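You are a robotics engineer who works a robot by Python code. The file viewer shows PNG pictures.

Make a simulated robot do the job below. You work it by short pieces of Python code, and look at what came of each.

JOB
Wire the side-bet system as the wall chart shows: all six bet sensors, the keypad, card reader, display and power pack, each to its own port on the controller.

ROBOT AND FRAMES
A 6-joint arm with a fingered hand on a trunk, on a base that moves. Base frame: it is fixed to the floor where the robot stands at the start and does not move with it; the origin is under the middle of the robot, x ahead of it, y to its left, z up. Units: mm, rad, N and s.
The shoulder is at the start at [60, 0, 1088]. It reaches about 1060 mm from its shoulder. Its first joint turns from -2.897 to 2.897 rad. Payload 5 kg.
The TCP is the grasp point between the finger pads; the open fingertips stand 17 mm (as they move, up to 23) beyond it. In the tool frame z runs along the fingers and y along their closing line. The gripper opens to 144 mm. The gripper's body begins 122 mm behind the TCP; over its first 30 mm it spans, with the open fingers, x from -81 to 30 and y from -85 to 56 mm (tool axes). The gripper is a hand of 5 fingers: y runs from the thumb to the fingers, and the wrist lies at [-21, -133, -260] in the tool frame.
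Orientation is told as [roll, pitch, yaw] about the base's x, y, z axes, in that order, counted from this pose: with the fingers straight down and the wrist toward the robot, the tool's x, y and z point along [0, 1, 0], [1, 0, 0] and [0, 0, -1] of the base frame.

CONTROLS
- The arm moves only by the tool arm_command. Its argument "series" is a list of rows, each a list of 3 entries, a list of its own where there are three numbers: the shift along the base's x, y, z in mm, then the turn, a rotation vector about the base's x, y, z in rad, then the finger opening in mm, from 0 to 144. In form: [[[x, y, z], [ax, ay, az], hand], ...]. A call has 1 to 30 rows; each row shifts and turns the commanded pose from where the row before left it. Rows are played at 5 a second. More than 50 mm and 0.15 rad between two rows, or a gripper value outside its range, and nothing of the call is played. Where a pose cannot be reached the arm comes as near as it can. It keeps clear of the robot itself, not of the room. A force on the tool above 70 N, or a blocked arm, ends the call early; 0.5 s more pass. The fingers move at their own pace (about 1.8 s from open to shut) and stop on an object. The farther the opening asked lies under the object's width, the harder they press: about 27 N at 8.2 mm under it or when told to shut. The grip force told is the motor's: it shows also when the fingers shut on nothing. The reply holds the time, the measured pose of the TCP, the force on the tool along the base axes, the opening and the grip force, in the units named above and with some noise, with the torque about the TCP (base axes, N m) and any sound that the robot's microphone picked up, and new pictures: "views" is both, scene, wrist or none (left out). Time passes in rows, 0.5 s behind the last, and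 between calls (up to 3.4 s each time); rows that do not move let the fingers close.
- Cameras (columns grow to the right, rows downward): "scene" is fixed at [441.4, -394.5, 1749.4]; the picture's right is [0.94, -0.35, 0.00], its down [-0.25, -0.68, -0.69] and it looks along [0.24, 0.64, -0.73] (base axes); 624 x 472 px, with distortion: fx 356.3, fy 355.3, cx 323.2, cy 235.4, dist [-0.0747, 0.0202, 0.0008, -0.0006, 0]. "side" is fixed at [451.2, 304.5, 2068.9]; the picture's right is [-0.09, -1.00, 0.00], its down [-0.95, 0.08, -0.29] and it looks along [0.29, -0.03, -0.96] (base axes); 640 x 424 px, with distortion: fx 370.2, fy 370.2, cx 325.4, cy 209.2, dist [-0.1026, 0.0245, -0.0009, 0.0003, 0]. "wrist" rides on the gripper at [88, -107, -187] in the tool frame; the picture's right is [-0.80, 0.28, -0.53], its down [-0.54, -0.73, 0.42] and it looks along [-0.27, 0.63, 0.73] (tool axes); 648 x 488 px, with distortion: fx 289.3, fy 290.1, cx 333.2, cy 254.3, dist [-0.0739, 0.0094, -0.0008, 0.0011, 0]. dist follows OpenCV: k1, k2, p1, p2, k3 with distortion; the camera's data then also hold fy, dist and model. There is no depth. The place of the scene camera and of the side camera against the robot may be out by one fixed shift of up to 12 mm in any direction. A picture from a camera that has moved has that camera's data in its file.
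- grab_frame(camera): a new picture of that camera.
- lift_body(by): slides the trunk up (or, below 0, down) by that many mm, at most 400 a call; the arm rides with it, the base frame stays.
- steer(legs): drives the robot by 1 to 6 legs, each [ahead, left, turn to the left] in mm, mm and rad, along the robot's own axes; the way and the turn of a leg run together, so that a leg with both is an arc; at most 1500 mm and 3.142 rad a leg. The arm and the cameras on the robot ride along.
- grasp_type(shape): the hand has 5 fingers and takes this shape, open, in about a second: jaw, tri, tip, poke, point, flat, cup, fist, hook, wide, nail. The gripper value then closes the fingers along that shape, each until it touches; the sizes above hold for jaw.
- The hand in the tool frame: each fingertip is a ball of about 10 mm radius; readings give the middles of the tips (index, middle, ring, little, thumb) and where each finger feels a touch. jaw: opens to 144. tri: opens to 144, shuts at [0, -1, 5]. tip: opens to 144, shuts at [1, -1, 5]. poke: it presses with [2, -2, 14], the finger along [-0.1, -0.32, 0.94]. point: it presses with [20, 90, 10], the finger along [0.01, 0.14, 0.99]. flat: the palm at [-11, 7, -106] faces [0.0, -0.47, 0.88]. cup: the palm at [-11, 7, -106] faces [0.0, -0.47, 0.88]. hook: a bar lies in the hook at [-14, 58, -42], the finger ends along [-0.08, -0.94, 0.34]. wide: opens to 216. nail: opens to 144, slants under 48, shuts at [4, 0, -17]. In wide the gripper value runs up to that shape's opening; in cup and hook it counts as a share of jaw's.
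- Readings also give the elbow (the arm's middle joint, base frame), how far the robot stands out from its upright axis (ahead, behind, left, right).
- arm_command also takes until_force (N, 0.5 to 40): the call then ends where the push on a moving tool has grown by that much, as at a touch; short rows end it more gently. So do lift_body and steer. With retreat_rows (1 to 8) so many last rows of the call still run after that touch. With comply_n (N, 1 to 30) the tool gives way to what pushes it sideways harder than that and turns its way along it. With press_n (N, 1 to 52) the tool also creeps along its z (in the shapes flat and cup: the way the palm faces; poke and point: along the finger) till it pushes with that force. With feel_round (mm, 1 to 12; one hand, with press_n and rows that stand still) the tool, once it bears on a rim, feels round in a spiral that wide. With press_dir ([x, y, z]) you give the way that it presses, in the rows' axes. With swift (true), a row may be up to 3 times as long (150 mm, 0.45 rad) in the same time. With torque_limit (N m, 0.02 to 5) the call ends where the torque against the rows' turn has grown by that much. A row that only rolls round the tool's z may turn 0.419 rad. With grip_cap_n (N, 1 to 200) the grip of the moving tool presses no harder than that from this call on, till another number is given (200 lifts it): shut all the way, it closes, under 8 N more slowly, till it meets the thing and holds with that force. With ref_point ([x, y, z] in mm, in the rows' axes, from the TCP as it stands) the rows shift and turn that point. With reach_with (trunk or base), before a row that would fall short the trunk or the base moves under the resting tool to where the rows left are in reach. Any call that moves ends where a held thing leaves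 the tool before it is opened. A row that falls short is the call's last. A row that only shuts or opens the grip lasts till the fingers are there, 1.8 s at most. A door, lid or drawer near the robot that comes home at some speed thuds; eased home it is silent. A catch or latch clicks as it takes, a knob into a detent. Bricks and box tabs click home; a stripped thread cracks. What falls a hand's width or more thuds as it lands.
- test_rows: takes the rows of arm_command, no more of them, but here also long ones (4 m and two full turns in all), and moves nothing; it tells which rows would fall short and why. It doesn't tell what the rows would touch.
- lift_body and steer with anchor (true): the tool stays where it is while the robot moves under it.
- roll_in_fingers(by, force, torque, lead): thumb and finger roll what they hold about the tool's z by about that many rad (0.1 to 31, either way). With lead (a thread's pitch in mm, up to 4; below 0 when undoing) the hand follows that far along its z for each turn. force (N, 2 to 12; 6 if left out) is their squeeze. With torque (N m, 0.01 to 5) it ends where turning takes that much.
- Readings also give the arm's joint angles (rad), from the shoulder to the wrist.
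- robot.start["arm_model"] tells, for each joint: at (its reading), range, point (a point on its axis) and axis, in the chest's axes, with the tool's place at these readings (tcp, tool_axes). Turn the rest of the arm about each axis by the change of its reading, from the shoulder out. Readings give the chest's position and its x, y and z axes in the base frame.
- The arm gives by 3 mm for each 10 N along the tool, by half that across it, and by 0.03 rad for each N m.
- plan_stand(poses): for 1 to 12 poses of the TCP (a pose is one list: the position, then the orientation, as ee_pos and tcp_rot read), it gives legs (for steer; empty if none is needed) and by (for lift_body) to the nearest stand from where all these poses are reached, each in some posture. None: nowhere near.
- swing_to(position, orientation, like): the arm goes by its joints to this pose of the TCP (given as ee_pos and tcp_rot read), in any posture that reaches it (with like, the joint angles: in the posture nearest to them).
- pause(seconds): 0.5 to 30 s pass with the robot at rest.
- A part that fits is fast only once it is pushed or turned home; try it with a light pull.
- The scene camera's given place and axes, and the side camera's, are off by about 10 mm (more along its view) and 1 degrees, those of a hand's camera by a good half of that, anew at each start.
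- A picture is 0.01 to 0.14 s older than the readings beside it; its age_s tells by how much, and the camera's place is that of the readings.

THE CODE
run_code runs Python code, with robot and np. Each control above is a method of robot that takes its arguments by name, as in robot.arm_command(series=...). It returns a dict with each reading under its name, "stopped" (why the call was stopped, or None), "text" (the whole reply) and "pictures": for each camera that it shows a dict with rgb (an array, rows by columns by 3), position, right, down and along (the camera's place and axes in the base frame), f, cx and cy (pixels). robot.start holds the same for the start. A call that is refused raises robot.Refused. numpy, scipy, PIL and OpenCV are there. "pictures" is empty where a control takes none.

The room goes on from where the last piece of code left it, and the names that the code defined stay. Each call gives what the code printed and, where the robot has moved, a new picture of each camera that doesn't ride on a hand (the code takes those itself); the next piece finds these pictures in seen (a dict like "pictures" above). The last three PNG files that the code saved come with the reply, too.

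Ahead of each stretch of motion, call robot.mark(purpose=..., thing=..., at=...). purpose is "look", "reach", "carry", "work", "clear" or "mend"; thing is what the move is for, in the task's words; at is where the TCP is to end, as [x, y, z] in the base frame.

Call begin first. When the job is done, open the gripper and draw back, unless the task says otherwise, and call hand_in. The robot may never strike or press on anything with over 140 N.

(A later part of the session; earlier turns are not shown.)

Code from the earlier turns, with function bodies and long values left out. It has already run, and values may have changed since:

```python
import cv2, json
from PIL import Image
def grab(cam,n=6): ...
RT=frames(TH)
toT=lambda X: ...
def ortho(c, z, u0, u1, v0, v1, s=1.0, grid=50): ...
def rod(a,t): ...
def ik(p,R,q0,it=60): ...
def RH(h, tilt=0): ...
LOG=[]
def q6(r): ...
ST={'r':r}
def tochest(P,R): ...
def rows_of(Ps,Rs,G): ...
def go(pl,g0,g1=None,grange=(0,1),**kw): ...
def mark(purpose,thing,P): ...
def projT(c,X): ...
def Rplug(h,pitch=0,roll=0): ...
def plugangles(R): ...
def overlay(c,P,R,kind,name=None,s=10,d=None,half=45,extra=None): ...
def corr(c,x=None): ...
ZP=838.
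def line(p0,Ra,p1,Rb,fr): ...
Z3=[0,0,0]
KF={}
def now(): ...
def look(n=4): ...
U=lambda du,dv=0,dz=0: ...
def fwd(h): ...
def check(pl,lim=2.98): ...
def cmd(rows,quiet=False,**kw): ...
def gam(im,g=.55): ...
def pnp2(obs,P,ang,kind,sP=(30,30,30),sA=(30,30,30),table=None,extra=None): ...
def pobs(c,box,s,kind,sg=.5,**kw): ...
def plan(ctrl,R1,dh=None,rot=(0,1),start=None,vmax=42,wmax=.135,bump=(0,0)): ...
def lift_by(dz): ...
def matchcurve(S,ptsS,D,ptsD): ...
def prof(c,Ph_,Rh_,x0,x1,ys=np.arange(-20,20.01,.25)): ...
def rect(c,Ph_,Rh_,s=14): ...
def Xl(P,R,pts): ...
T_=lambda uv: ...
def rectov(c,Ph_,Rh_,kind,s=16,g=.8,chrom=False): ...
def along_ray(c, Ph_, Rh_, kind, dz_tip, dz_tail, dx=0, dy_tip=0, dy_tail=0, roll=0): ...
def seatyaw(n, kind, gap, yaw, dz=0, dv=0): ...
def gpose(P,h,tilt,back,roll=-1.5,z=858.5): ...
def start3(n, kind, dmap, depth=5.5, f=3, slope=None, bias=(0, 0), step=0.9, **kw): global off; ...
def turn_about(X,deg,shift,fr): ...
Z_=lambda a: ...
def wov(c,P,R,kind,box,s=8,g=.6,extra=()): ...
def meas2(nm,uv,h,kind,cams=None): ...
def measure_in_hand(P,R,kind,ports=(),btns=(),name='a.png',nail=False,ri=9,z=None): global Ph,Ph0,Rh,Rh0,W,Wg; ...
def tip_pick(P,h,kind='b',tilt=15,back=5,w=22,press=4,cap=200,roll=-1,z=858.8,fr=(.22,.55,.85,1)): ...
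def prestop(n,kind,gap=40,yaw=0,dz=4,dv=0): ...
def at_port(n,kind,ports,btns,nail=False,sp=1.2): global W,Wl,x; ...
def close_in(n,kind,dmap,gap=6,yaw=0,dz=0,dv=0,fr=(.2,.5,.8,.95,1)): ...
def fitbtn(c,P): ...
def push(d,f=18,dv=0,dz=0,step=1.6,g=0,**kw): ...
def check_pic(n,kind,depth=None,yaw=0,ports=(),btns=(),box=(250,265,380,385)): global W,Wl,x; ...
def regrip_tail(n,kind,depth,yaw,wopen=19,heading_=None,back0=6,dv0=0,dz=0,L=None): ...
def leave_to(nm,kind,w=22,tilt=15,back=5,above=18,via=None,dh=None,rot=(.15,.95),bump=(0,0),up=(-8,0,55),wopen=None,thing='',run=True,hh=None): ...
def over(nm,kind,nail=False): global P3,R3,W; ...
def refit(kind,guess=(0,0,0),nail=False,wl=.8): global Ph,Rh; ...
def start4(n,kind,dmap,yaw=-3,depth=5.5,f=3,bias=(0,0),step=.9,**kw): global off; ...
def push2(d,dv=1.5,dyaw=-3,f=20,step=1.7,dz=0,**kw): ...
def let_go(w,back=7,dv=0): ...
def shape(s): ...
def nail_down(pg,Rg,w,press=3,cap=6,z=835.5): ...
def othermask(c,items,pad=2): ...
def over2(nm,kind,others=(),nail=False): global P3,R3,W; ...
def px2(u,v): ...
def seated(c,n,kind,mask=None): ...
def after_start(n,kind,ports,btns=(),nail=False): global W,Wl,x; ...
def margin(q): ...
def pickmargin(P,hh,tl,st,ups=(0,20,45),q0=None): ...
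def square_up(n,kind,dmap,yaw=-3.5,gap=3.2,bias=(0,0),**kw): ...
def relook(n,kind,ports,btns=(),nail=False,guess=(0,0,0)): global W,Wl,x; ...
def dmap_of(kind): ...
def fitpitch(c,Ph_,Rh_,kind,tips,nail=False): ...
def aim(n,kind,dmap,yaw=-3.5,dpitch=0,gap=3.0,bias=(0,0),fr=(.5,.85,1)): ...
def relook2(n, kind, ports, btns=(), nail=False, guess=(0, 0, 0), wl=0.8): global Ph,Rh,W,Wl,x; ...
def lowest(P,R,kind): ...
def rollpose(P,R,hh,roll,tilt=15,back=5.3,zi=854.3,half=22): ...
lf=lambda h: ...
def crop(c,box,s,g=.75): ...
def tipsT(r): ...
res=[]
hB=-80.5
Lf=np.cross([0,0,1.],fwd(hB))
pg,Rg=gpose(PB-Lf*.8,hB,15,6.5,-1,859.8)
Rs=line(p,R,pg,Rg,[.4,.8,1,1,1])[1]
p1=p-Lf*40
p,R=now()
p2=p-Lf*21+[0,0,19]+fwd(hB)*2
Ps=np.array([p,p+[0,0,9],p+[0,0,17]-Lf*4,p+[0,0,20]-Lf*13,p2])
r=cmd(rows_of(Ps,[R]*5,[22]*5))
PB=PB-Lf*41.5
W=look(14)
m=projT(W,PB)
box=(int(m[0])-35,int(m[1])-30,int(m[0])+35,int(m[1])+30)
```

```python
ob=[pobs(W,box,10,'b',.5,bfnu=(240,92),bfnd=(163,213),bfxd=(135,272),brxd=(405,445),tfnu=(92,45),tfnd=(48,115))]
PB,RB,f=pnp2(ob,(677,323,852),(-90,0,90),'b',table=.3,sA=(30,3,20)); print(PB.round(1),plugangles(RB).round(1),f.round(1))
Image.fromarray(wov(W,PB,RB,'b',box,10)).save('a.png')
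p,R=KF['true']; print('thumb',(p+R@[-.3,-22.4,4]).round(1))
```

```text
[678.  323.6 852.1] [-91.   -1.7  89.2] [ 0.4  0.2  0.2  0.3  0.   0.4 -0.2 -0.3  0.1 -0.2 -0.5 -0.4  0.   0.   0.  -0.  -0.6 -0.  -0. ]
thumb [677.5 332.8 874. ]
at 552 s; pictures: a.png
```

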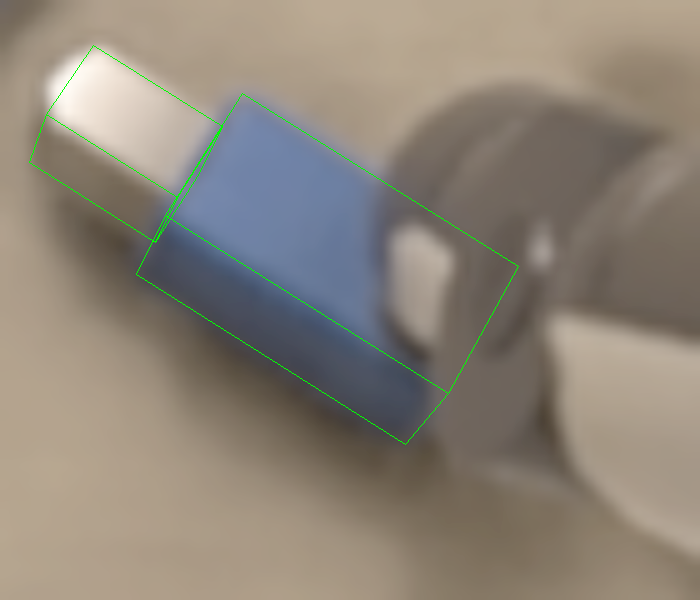

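```python
hB=plugangles(RB)[0]; Lf=np.cross([0,0,1.],fwd(hB)); TH=np.array([-.3,-22.4,4])
def ballpath(rho,h0=6.2,Wd=15.8,H=12.3,r=9.5):
    th=np.radians(90-rho); a=np.radians(rho); t1=(H-h0)/r
    if th<=t1: h=h0+r*th; return np.array([(Wd+r)*np.cos(a)-h*np.sin(a),(Wd+r)*np.sin(a)+h*np.cos(a)])
    o=r*np.array([np.sin(t1),np.cos(t1)])
    if rho>=0: return np.array([Wd*np.cos(a)-H*np.sin(a),Wd*np.sin(a)+H*np.cos(a)])+o
    return np.array([Wd-H*np.sin(a),H*np.cos(a)])+o
p,R=now(); ball=np.r_[PB[:2],ZP+15.8+9.5+1.0]-fwd(hB)*2; R1=Z_(-6)@R; p1=ball-R1@TH
mark('mend','Seat 2 plug',p1+Lf*30)
r=cmd(rows_of(*line(p,R,p1,R1,[.6,1])[:2],[22]*3))
def rollrows(rs): B=np.array([ballpath(x) for x in rs]); return [[U(*(Lf*d[0]+[0,0,d[1]])),Z3,22] for d in np.diff(B,axis=0)]
r=cmd([[Z3,Z3,22]]*2+rollrows([90,83,74,65,56,47,40]),press_n=3,press_dir=[0,0,-1])
def rpic():
    global W,box
    W=look(12); p,R=KF['true']; b=p+R@TH; print('thumb',b.round(1),ST['r']['fingertips'][4],ST['r'].get('touch'),toT(ST['r']['wrist_force']).round(1))
    m=projT(W,b-[0,0,15]); box=(int(m[0])-40,int(m[1])-35,int(m[0])+30,int(m[1])+25); print(box); Image.fromarray(crop(W,box,10)).save('a.png')
rpic()
```

```text
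t 552.6 stop None | tcp [655.94 325.13 874.45] h -86.58 z-axis [ -0.1  -14.99] | [-0.6, -0.2, 0.4] [0.01, -0.02, -0.01] 23.3 0.1 q [-0.27  0.42  1.8  -0.74  2.    2.8 ]
    ["joints allow a turn about the tool's z of: [0.175, -2.618]"]
t 554.7 stop None | tcp [671.87 324.8  871.66] h -86.49 z-axis [ -0.1  -15.02] | [0.4, -0.1, 0.3] [-0.02, 0.02, 0.02] 21.1 0.1 q [-0.26  0.45  1.74 -0.76  2.02  2.78]
    ["joints allow a turn about the tool's z of: [0.175, -3.142]"]
thumb [693.9 325.3 867.3] [-0.4, -21.8, 5.1] None [ 0.3 -0.2  0.3]
(275, 316, 345, 376)
at 555 s; pictures: scene, side, a.png
```

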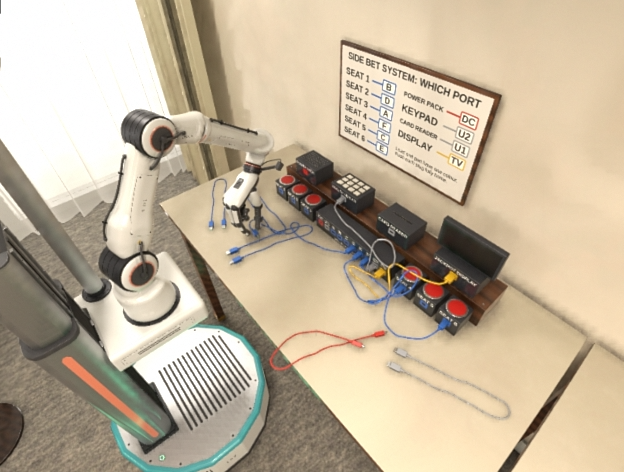

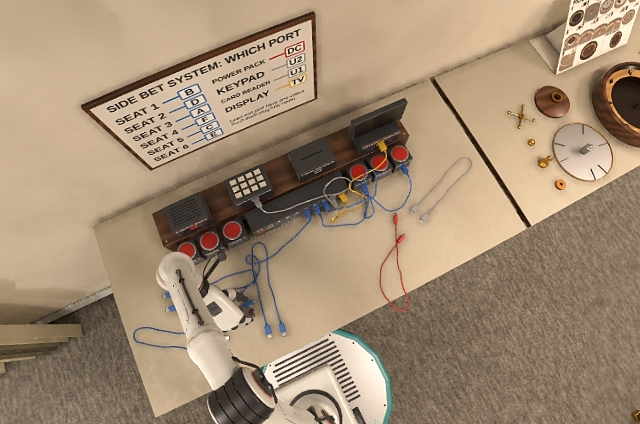

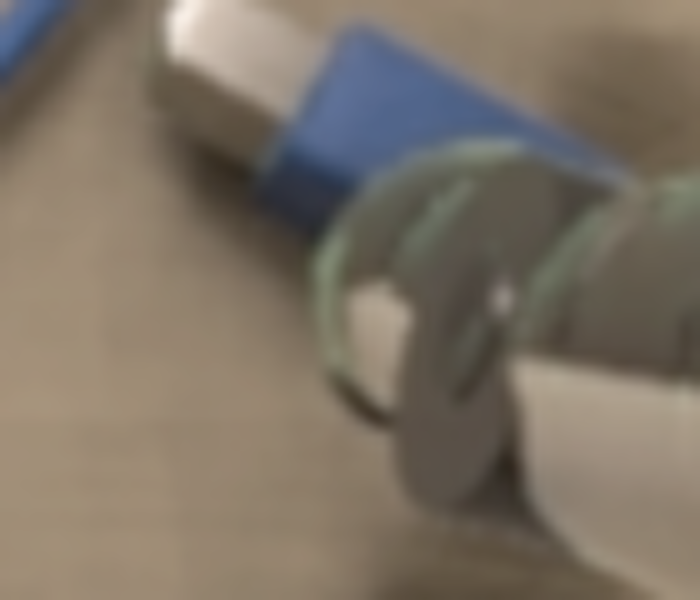

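```python
print(ST['r']['text'])
box=(265,305,345,375); Image.fromarray(crop(W,box,10)).save('b.png')
ob=[pobs(W,(275,316,345,376),10,'b',.5,bfnu=(352,18),bfnd=(278,145),bfxd=(250,195),tfnd=(165,45))]
P_,R_,f=pnp2(ob,(683,323,852),(-90,0,90),'b',table=.3,sA=(30,3,30)); print(P_.round(1),plugangles(R_).round(1),f.round(1))
Image.fromarray(wov(W,P_,R_,'b',box,10)).save('a.png')
Image.fromarray(gam(ortho(W,847,630,830,220,440,5,grid=20),.8)).save('c.png')
```

```text
time: 554.7
ee_pos: [510.3, 543.4, 871.2]
tcp_rot: [0.267, -0.017, -2.712]
wrist_force: [0.4, -0.1, 0.3]
torque: [-0.02, 0.02, 0.02]
gripper_width: 21.1
grip_force: 0.1
shape: tip
fingertips: [[0.3, 20.9, 5.8], [-11.1, -5.7, -68.1], [-34.6, -9.7, -79.2], [-51.8, -11.8, -87.6], [-0.4, -21.8, 5.1]]
joint angles: [-0.258, 0.454, 0.0, 1.742, -0.759, 2.021, 2.777]
elbow: [310.6, 471.4, 1319.1]
joints allow a turn about the tool's z of: [0.175, -3.142]
trunk travel left (down, up): [-433.0, 157.0]
robot x, y, heading: [101.0, 340.4, 0.361]
stands out: [653.0, 319.0, 319.0, 319.0]
chest position: [99.2, 341.3, 1024.6]
chest axes: [[0.934, 0.3572, -0.001], [-0.3572, 0.934, -0.0008], [0.0007, 0.0011, 1.0]]
[680.  321.6 852.4] [-95.3  -0.6  84.1] [ 0.2  0.5  0.6 -0.2  0.  -0.1 -1.  -0.1 -0.1 -0.   0.  -0.2 -0.2 -0.2 -0. ]
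at 555 s; pictures: b.png, a.png, c.png
```

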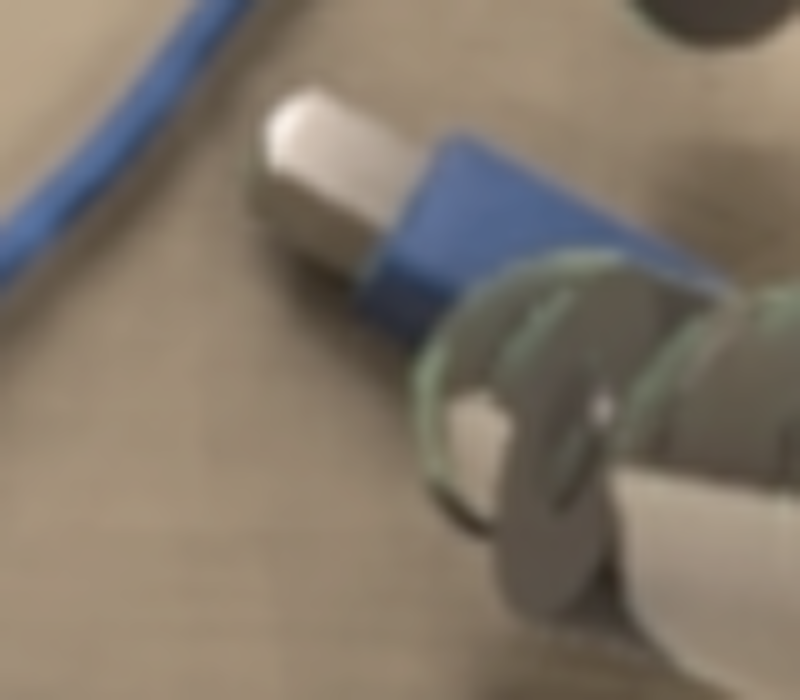

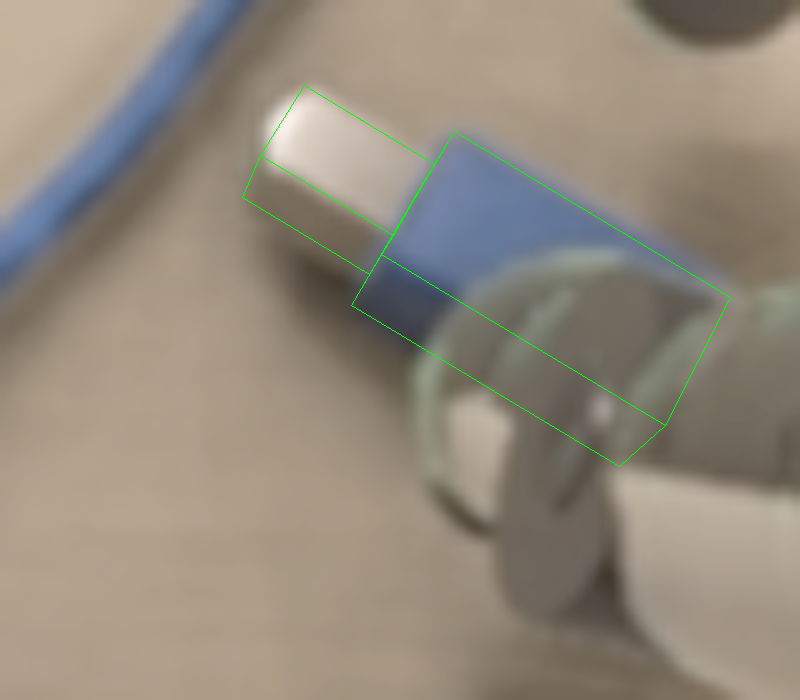

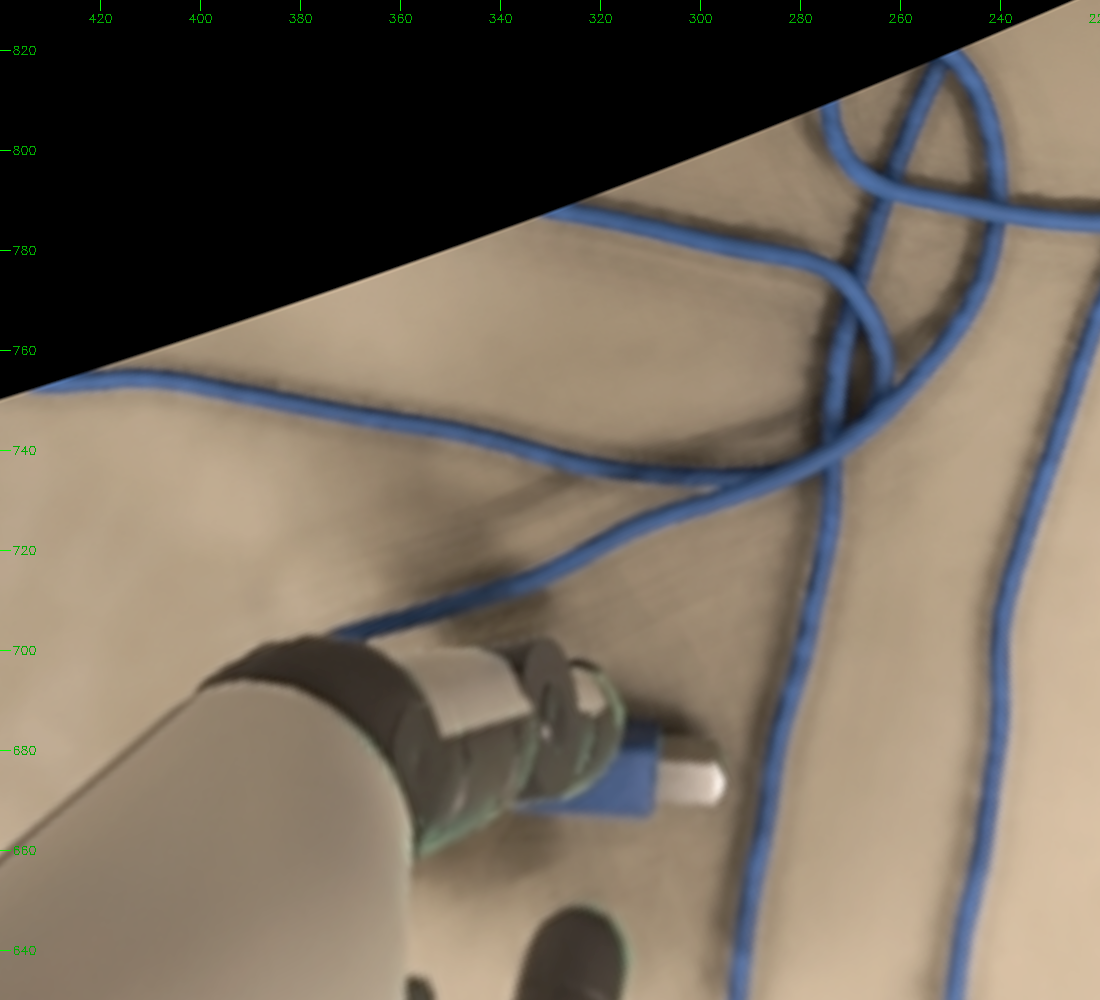

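```python
PB=np.array([680,321.6,ZP+7.9]); hB=-93; Lf=np.cross([0,0,1.],fwd(hB)); UP=np.array([0,0,1.])
def groove(rho,gam_,Dd,Wd=15.8,H=12.4,ri=7.5,rt=9.5):
    g=np.radians(gam_); da,db=Dd*np.cos(g),Dd*np.sin(g)
    if db>=ri: t=np.array([Wd+rt,H+ri-db])
    else: t=np.array([Wd+np.sqrt(max(rt**2-(ri-db)**2,0)),H+ri-db])
    i=t+[-da,db]; a=np.radians(rho); M=np.array([[np.cos(a),-np.sin(a)],[np.sin(a),np.cos(a)]]); return M@i,M@t
def gtool(piv,rho,gam_,I,T,hh=-88,tilt=15):
    Dd=np.hypot(I[1]-T[1],I[2]-T[2]); i,t=groove(rho,gam_,Dd); be=rho-gam_; b0=np.degrees(np.arctan2(I[2]-T[2],I[1]-T[1]))
    R=rod(fwd(hh),np.radians(be-b0))@RH(hh,tilt); m=(i+t)/2; return piv+Lf*m[0]+UP*m[1]-R@((I+T)/2),R
piv=np.r_[PB[:2],ZP]+Lf*6.2-fwd(hB)*1.5
I0=np.array([2,9.5,5.5]); T0=np.array([.8,-11.5,3.2])
for rho,g in((90,51),(60,45),(30,32),(0,10)):
    pt,Rt=gtool(piv,rho,g,I0,T0); q,e=ik(*tochest(pt,Rt),q6(ST['r'])); print(rho,pt.round(1),(pt+Rt@I0).round(1),(pt+Rt@T0).round(1),q.round(2),round(e,2))
pt,Rt=gtool(piv,90,51,I0,T0); ph=pt+UP*5-Lf*3; p,R=now()
pl=plan([p+[0,0,14],ph+[-3,0,12],ph],Rt,wmax=.11); check(pl)
```

```text
90 [671.6 325.8 865.3] [666.3 322.2 856.1] [682.9 324.6 869.1] [-0.34  0.03  2.23 -0.53  1.22  3.  ] 114.72
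60 [682.8 325.3 869.3] [674.2 321.6 863.1] [694.6 324.1 868.2] [-0.26  0.36  1.84 -0.65  1.79  2.95] 0.03
30 [692.7 324.9 868.5] [682.8 321.2 865.1] [703.8 323.7 864. ] [-0.23  0.62  1.55 -0.88  2.26  2.61] 0.0
0 [700.4 324.5 866. ] [690.  320.8 864. ] [710.7 323.3 860. ] [-0.22  0.75  1.4  -1.08  2.54  2.36] 0.0
rows 8 maxerr 113.1 max dq 0.13 qmax [-0.26  0.45  2.23 -0.54  2.02  3.  ] qmin [-0.34  0.02  1.74 -0.76  1.23  2.78] end [-0.34  0.02  2.23 -0.54  1.23  3.  ]
at 555 s; pictures: none, as the robot has not moved
```

```python
for hh in(-88,-82,-76):
  for tl in(-15,0,15,30):
    o=[]
    for rho,g in((90,55),(60,45),(0,10)):
        pt,Rt=gtool(piv,rho,g,I0,T0,hh,tl); q,e=ik(*tochest(pt,Rt),q6(ST['r'])); o.append('%s e%.1f'%(q[3:].round(2),e))
    print(hh,tl,o)
```

```text
-88 -15 ['[-0.13  1.28  2.47] e0.0', '[-0.36  1.77  2.37] e0.0', '[-0.81  2.52  2.03] e0.0']
-88 0 ['[-0.32  1.24  2.91] e0.0', '[-0.49  1.75  2.68] e0.0', '[-0.93  2.51  2.22] e0.0']
-88 15 ['[-0.54  1.31  3.  ] e91.4', '[-0.65  1.79  2.95] e0.0', '[-1.08  2.54  2.36] e0.0']
-88 30 ['[-0.72  1.45  3.  ] e182.1', '[-0.82  1.89  3.  ] e49.0', '[-1.28  2.63  2.46] e0.0']
-82 -15 ['[-0.16  1.31  2.37] e0.0', '[-0.41  1.8   2.3 ] e0.0', '[-0.9   2.56  1.94] e0.0']
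-82 0 ['[-0.34  1.24  2.81] e0.0', '[-0.53  1.75  2.61] e0.0', '[-0.99  2.51  2.15] e0.0']
-82 15 ['[-0.55  1.28  3.  ] e67.5', '[-0.69  1.77  2.89] e0.0', '[-1.11  2.51  2.33] e0.0']
-82 30 ['[-0.75  1.41  3.  ] e166.6', '[-0.85  1.85  3.  ] e38.2', '[-1.28  2.55  2.47] e0.0']
-76 -15 ['[-0.2   1.33  2.27] e0.0', '[-0.47  1.81  2.22] e0.0', '[-0.98  2.58  1.86] e0.0']
-76 0 ['[-0.36  1.24  2.72] e0.0', '[-0.57  1.74  2.54] e0.0', '[-1.04  2.49  2.1 ] e0.0']
-76 15 ['[-0.57  1.26  3.  ] e43.3', '[-0.72  1.74  2.84] e0.0', '[-1.14  2.46  2.31] e0.0']
-76 30 ['[-0.77  1.36  3.  ] e151.1', '[-0.88  1.81  3.  ] e28.3', '[-1.27  2.47  2.48] e0.0']
at 555 s; pictures: none, as the robot has not moved
```

```python
pt,Rt=gtool(piv,90,52,I0,T0,-86,-3); ph=pt+UP*6-Lf*3.5; p,R=now()
pl=plan([p+[0,0,16],ph+[-2,0,12],ph],Rt,wmax=.11)
if check(pl):
    mark('mend','Seat 2 plug',pt); r=go(pl,22,1.0,grange=(.15,.7),grip_cap_n=4); print(r['fingertips'])
    W=look(14); m=projT(W,PB); box=(int(m[0])-35,int(m[1])-30,int(m[0])+35,int(m[1])+30); print(box,RT@W['position'])
    Image.fromarray(np.hstack([crop(W,box,10),wov(W,PB,Rplug(hB,0,90),'b',box,10)])).save('a.png')
    Image.fromarray(cv2.resize(gam(W['rgb'],.8),None,fx=1.6,fy=1.6,interpolation=cv2.INTER_CUBIC)).save('c.png')
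```

```text
rows 8 maxerr 0.0 max dq 0.14 qmax [-0.13  0.45  2.27 -0.27  2.02  2.86] qmin [-0.26 -0.05  1.74 -0.76  1.19  2.78] end [-0.13 -0.05  2.27 -0.27  1.19  2.81]
t 556.9 stop None | tcp [667.81 324.45 872.18] h -84.41 z-axis [29.83  5.1 ] | [-1.6, -0.3, 0.9] [-0.02, -0.05, -0.05] 0.0 4.6 q [-0.13 -0.06  2.27 -0.27  1.19  2.81]
    ["joints allow a turn about the tool's z of: [1.745, -1.396]"]
[[2.1, 8.1, 6.0], [-13.0, -6.0, -75.3], [-34.7, -10.5, -86.1], [-50.9, -10.2, -93.3], [-0.2, -8.2, 3.8]]
(277, 293, 347, 353) [ 666.59  225.11 1085.72]
at 557 s; pictures: scene, side, a.png, c.png
```

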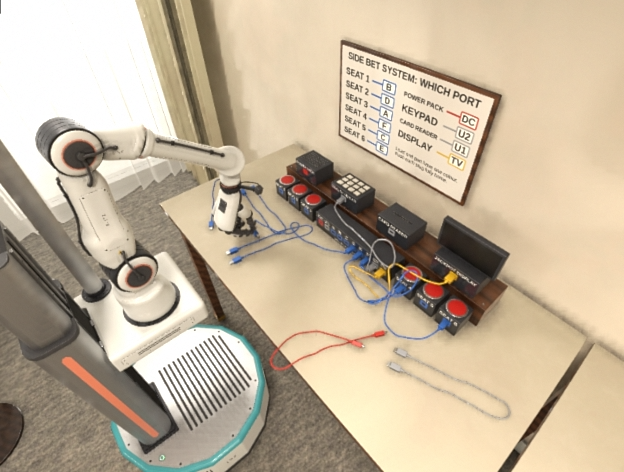

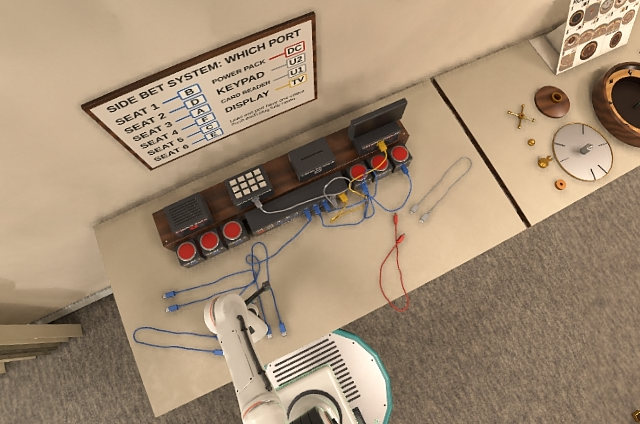

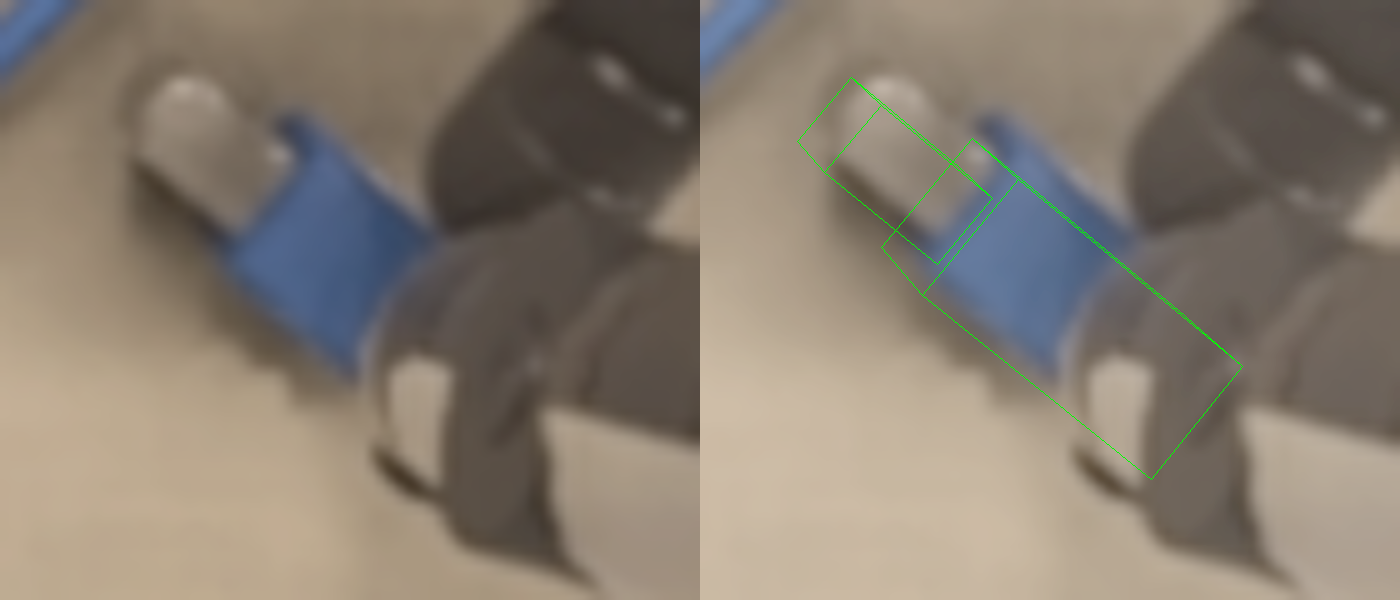

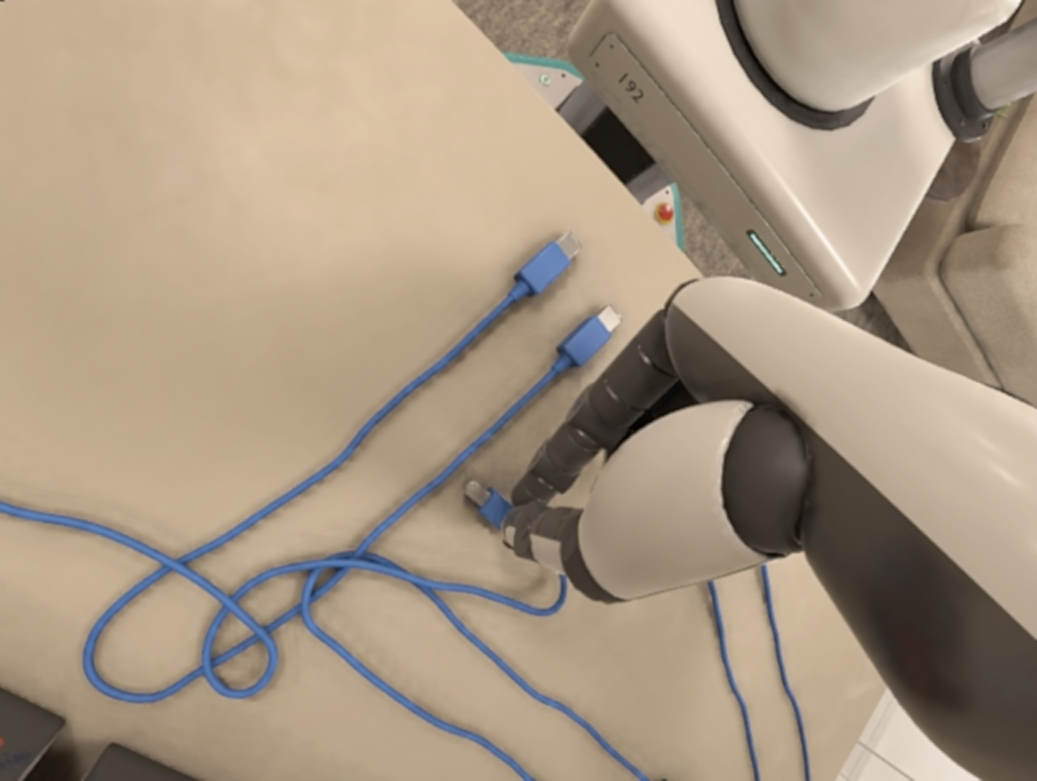

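```python
ob=[pobs(W,box,10,'b',.5,bfnu=(335,165),bfnd=(228,268),bfxu=(290,110),tfnu=(190,92),tfnd=(128,158))]
PB,RB,f=pnp2(ob,(679,322,852),(-93,0,85),'b',table=.3,sA=(4,3,30)); print(PB.round(1),plugangles(RB).round(1),f.round(1))
Image.fromarray(wov(W,PB,RB,'b',box,10)).save('a.png')
I0=np.array([2.0,7.7,5.6]); T0=np.array([.3,-8.6,3.5]); p,R=KF['true']; print('index',(p+R@I0).round(1),'thumb',(p+R@T0).round(1),'ridge',(PB+RB@[-1.5,7.9,6.2]).round(1),'pivot',(PB+RB@[-1.5,-7.9,-6.2]).round(1))
```

```text
[677.6 321.2 852.4] [-92.1   0.6  84.2] [-1.6  0.   0.4  2.   0.1 -0.1 -0.2 -0.4  0.8 -0.4 -0.  -0.   0.   0.2  0.2 -0.  -0. ]
index [663.7 322.4 863.7] thumb [676.3 324.9 874.2] ridge [672.3 322.9 860.8] pivot [683.  322.4 843.9]
at 557 s; pictures: a.png
```

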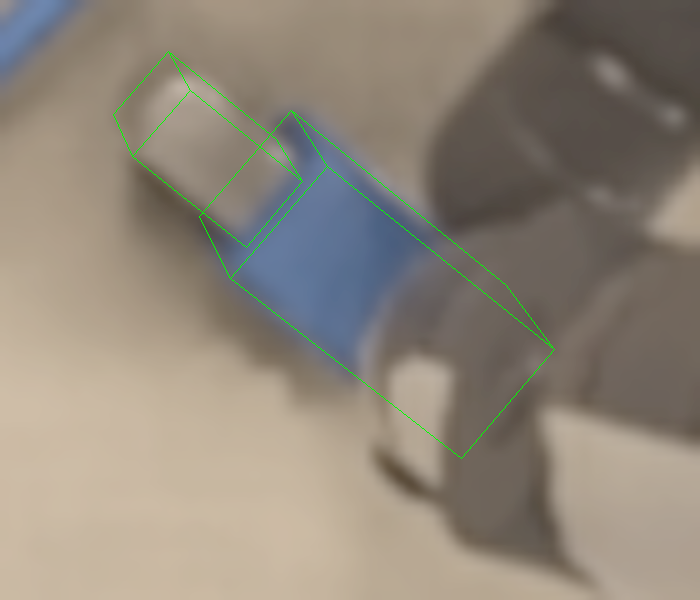

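```python
hB=-92; Lf=np.cross([0,0,1.],fwd(hB)); piv=np.array([683.2,323.4,ZP])
rs=[85,80,73,65,57,49,41,33,25,17,9,2]; gs=np.interp(rs,[0,40,85],[12,38,49]); hs=np.interp(rs,[0,55,85],[-94,-93,-86]); ts=np.interp(rs,[0,55,85],[6,-3,-3])
PR=[gtool(piv,a,g,I0,T0,h_,t_) for a,g,h_,t_ in zip(rs,gs,hs,ts)]; Ps=np.array([x[0] for x in PR]); Rs=np.array([x[1] for x in PR])
p,R=now(); print(p,Ps[[0,5,-1]].round(1)); ok=check((np.vstack([p,Ps]),np.concatenate([[R],Rs]),None))
if ok:
    mark('mend','Seat 2 plug',Ps[-1])
    r=cmd(rows_of(*line(p,R,Ps[0],Rs[0],[.6,1])[:2],[0]*3))
    r=cmd([[Z3,Z3,0]]+rows_of(Ps,Rs,[0]*len(Ps))+[[Z3,Z3,0]]*2,press_n=3,press_dir=[0,0,-1])
    p,R=KF['true']; print('index',(p+R@I0).round(1),'thumb',(p+R@T0).round(1),r['fingertips'],r.get('touch'))
    W=look(14); P_=piv+Lf*7.9+UP*6.2; m=projT(W,P_); box=(int(m[0])-35,int(m[1])-30,int(m[0])+35,int(m[1])+30); print(box)
    Image.fromarray(np.hstack([crop(W,box,10),wov(W,P_,Rplug(hB),'b',box,10)])).save('a.png')
    Image.fromarray(gam(ortho(W,847,630,830,220,440,5,grid=20),.8)).save('c.png')
```

```text
[667.81 324.45 872.18] [[668.6 324.5 868.8]
 [684.2 324.4 872.5]
 [700.2 324.4 866.9]]
rows 12 maxerr 0.0 max dq 0.17 qmax [-0.09  0.77  2.27 -0.27  2.62  2.81] qmin [-0.13 -0.06  1.37 -1.    1.19  2.26] end [-0.12  0.77  1.37 -1.    2.62  2.26]
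t 557.6 stop None | tcp [668.47 324.45 869.52] h -84.54 z-axis [27.19  4.93] | [0.2, 0.1, -0.7] [0.0, -0.06, 0.0] 0.0 4.1 q [-0.13 -0.02  2.23 -0.29  1.25  2.79]
    ["joints allow a turn about the tool's z of: [1.396, -1.396]"]
t 560.8 stop None | tcp [700.07 324.4  869.08] h -92.14 z-axis [-18.54  -4.35] | [0.3, 0.0, 2.8] [-0.07, 0.01, 0.0] 0.0 3.8 q [-0.12  0.75  1.38 -1.    2.62  2.26]
    ['mean force: [0.94, 0.3, 2.12]', "joints allow a turn about the tool's z of: [0.524, -5.411]"]
index [691.2 322.8 867.1] thumb [707.4 323.6 863.7] [[3.0, 6.1, 4.8], [-13.0, -4.4, -77.9], [-35.0, -8.2, -89.3], [-52.4, -10.3, -96.0], [0.0, -7.9, 4.1]] None
(284, 292, 354, 352)
at 561 s; pictures: scene, side, a.png, c.png
```

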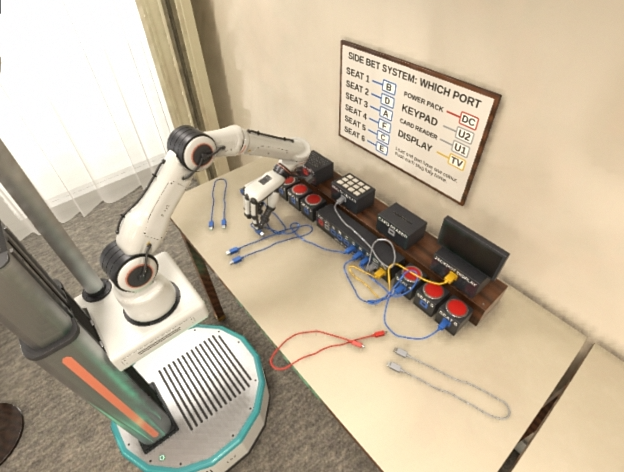

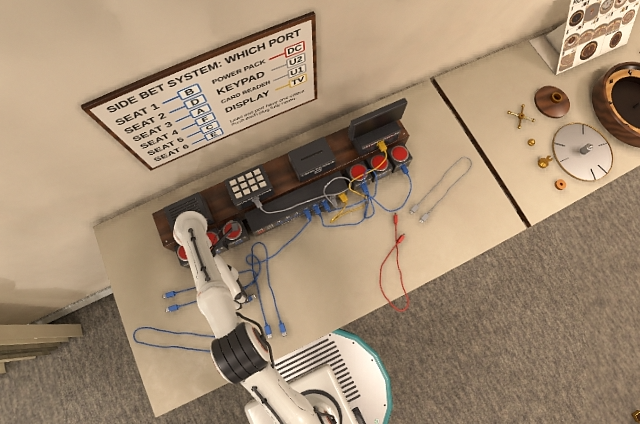

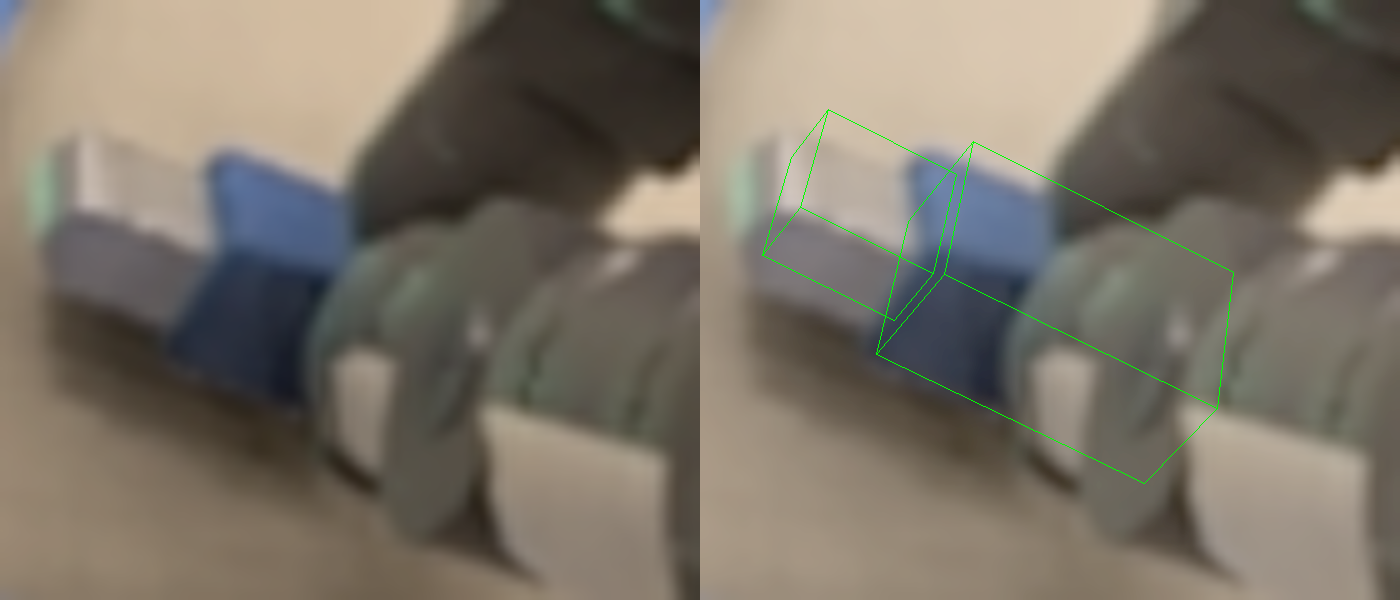

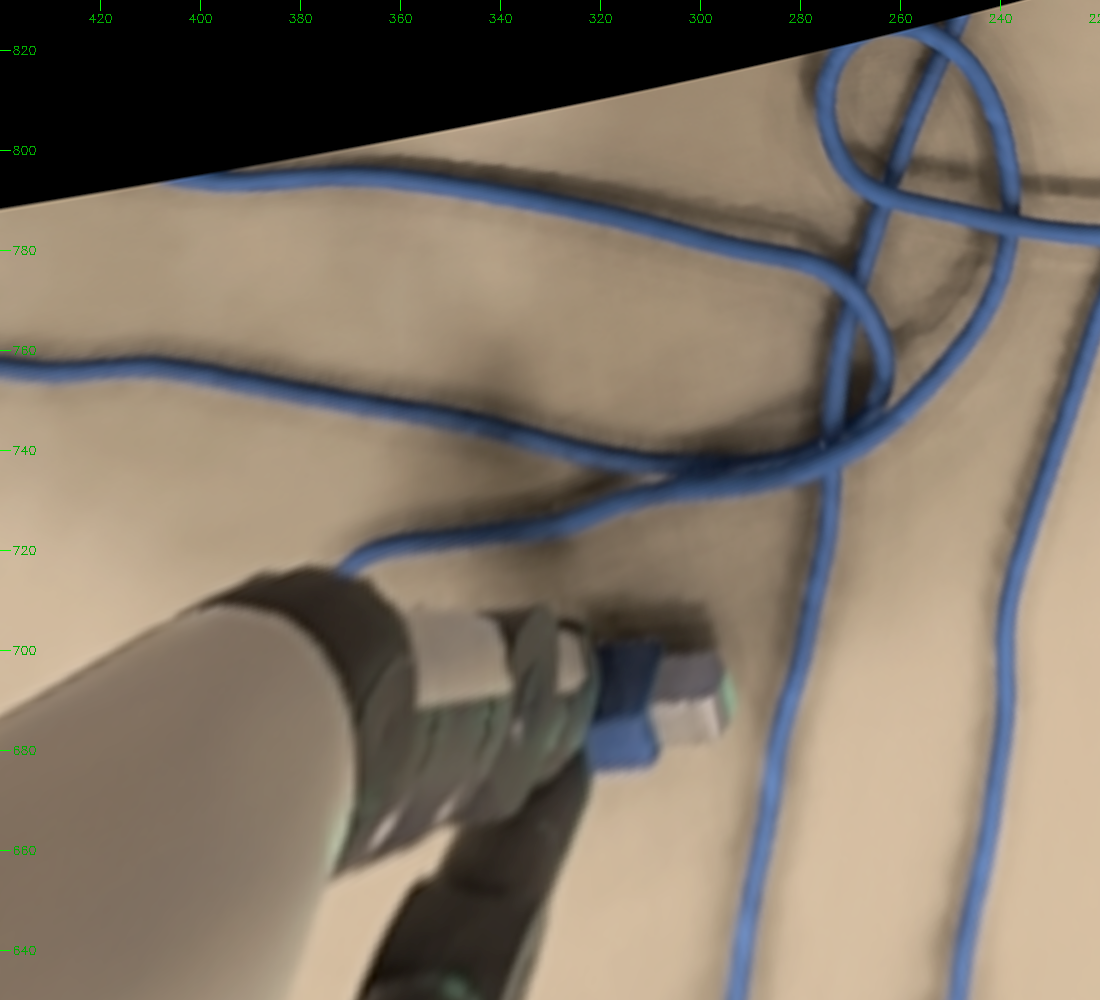

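```python
S=corr(grab('scene')); D=corr(grab('side')); print('cam',RT@W['position'])
oa=[pobs(W,box,10,'b',.5,bfxu=(222,145),bfnu=(222,250),bfnd=(165,352),tfxu=(85,135),tfnu=(80,205),tfnd=(42,280))]
ob=[pobs(W,box,10,'b',.5,bfnu=(222,145),bfnd=(222,250),bfxd=(165,352),tfnu=(85,135),tfnd=(80,205),tfxd=(42,280))]
res=[]
for nm,o,r0 in(('A',oa,0),('B',ob,90)):
    P,R,f=pnp2(o,(692,322,852),(-90,0,r0),'b',table=.3,sA=(30,4,60)); print(nm,P.round(1),plugangles(R).round(1),f.round(1)); res.append((P,R))
Image.fromarray(np.hstack([wov(W,P,R,'b',box,10) for P,R in res])).save('a.png')
Image.fromarray(np.vstack([np.hstack([overlay(c,P,R,'b',s=14,half=15) for c in (S,D)]) for P,R in res])).save('b.png')
Image.fromarray(cv2.resize(gam(W['rgb'],.8),None,fx=1.8,fy=1.8,interpolation=cv2.INTER_CUBIC)).save('c.png')
```

```text
cam [ 858.5   243.39 1023.53]
A [693.5 320.1 852.3] [-86.5  -2.2  16.4] [ 0.5  0.1  2.2 -0.   0.5  2.3 -1.5 -1.1 -0.6  0.4 -0.4 -1.2  0.  -0.1  0.   0.1 -0.5  0.3 -0.1]
B [691.6 320.1 853.5] [-82.5  -7.2  86.7] [ 2.9 -2.3  1.7  0.5  0.   0.4 -0.3 -0.2 -0.6 -0.2 -2.   0.4 -0.  -0.1  0.1  0.2 -1.8 -0.1 -0.2]
at 561 s; pictures: a.png, b.png, c.png
```

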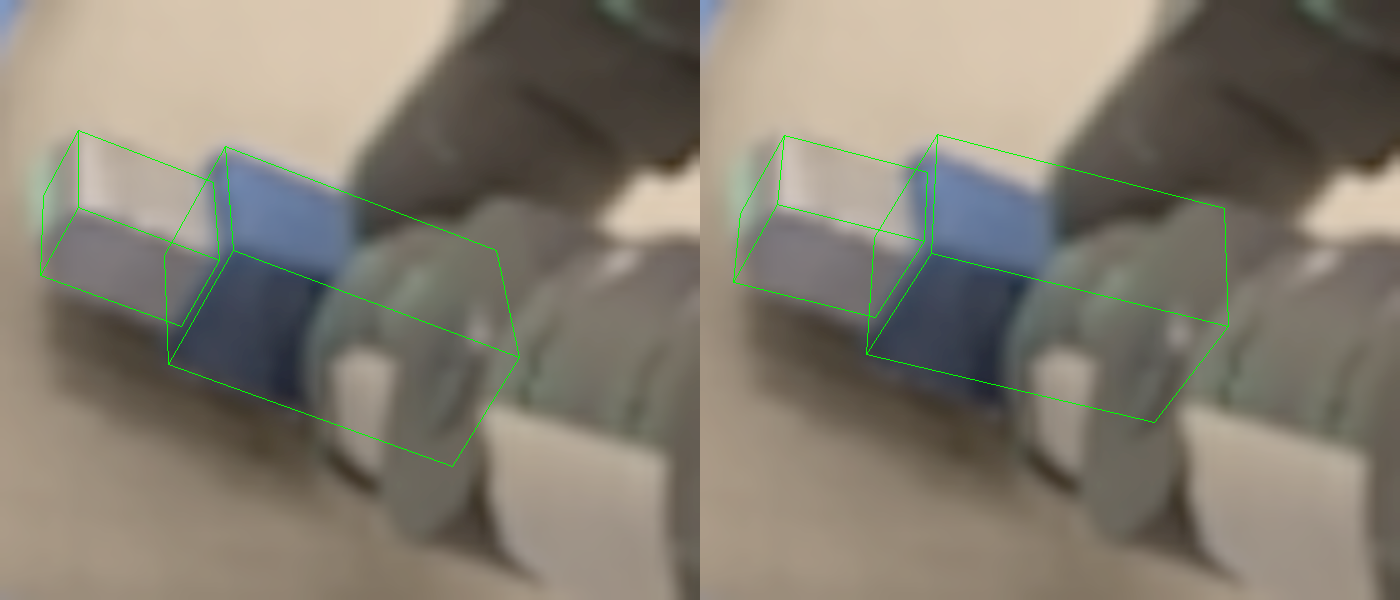

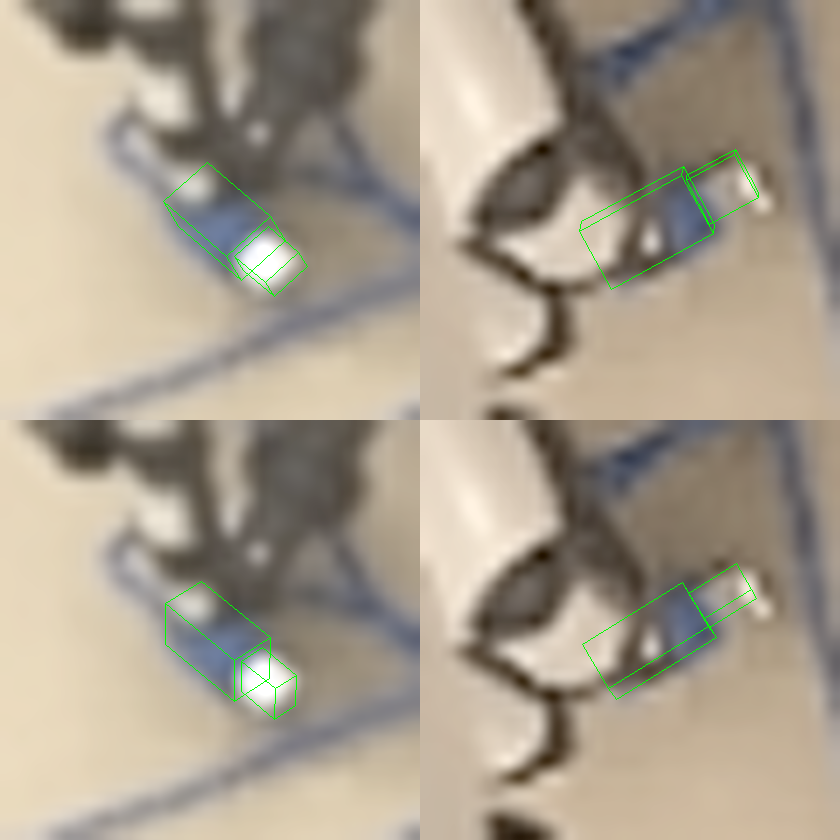

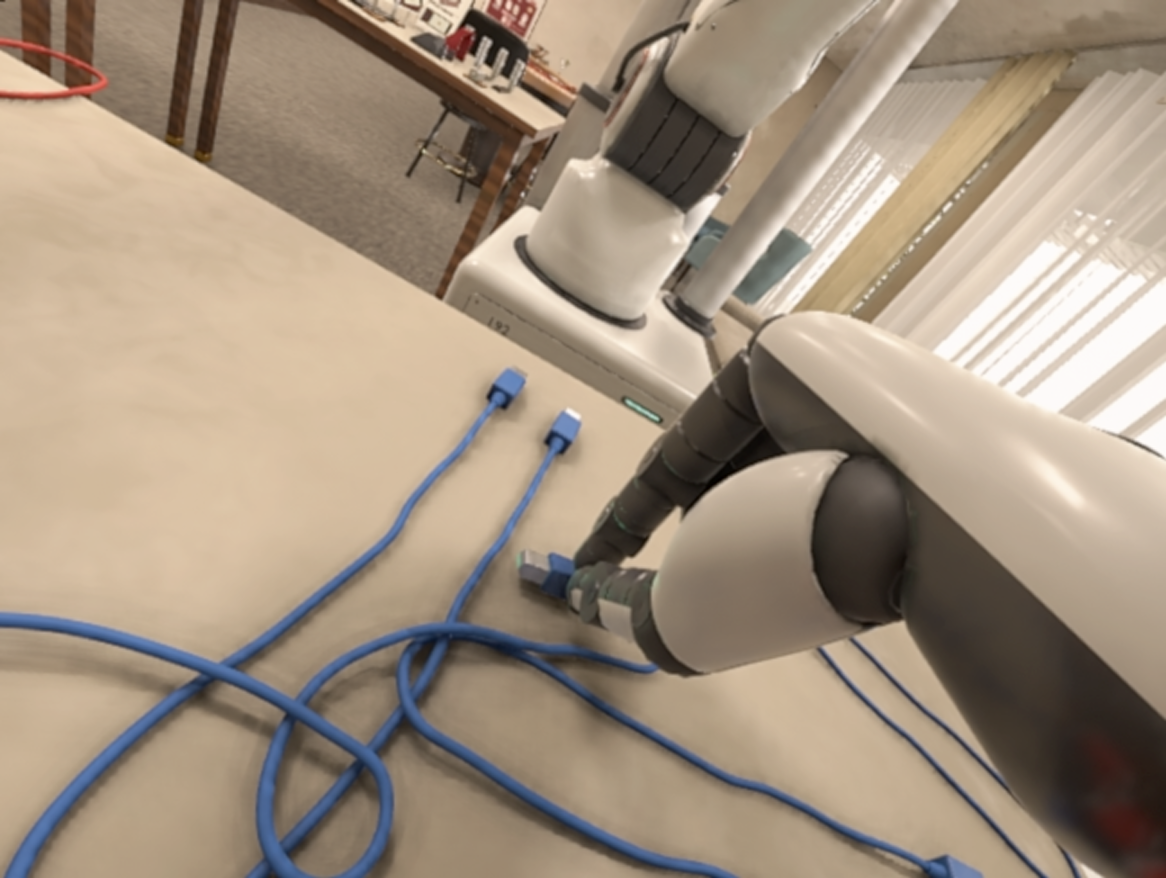

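```python
p,R=now(); X=p+R@I0; Ps=[p];Rs=[R]
for f in(.25,.5,.75,1):
    Q=rod(fwd(-88),np.radians(8*f)); Ps.append(X+Lf*4*f+UP*-2*f+Q@(p-X)); Rs.append(Q@R)
r=cmd(rows_of(np.array(Ps),np.array(Rs),[0]*5)+[[Z3,Z3,0]]*3,press_n=3,press_dir=[0,0,-1])
p,R=KF['true']; print('index',(p+R@I0).round(1),'thumb',(p+R@T0).round(1),r['fingertips'],r.get('touch'))
W=look(14); P_=np.array([696,320,ZP+6.2]); m=projT(W,P_); box=(int(m[0])-35,int(m[1])-30,int(m[0])+35,int(m[1])+30); print(box)
Image.fromarray(np.hstack([crop(W,box,10),wov(W,P_,Rplug(-87),'b',box,10)])).save('a.png')
```

```text
t 562.3 stop None | tcp [703.46 324.34 867.28] h -92.84 z-axis [-10.83  -4.09] | [-0.9, -0.6, 3.0] [-0.07, 0.04, -0.02] 0.0 3.5 q [-0.12  0.65  1.49 -0.79  2.33  2.48]
    ['mean force: [-0.66, -0.7, 3.66]', 'touch: [[3.9, 6.1, 12.0], -, -, -, -]', "joints allow a turn about the tool's z of: [0.524, -3.142]"]
index [694.4 322.6 864.4] thumb [710.8 323.4 863.3] [[2.1, 7.2, 6.4], [-13.0, -4.4, -77.9], [-35.0, -8.2, -89.3], [-52.4, -10.3, -96.0], [-0.7, -7.7, 4.7]] [[3.9, 6.1, 12.0], None, None, None, None]
(282, 289, 352, 349)
at 562 s; pictures: scene, side, a.png
```

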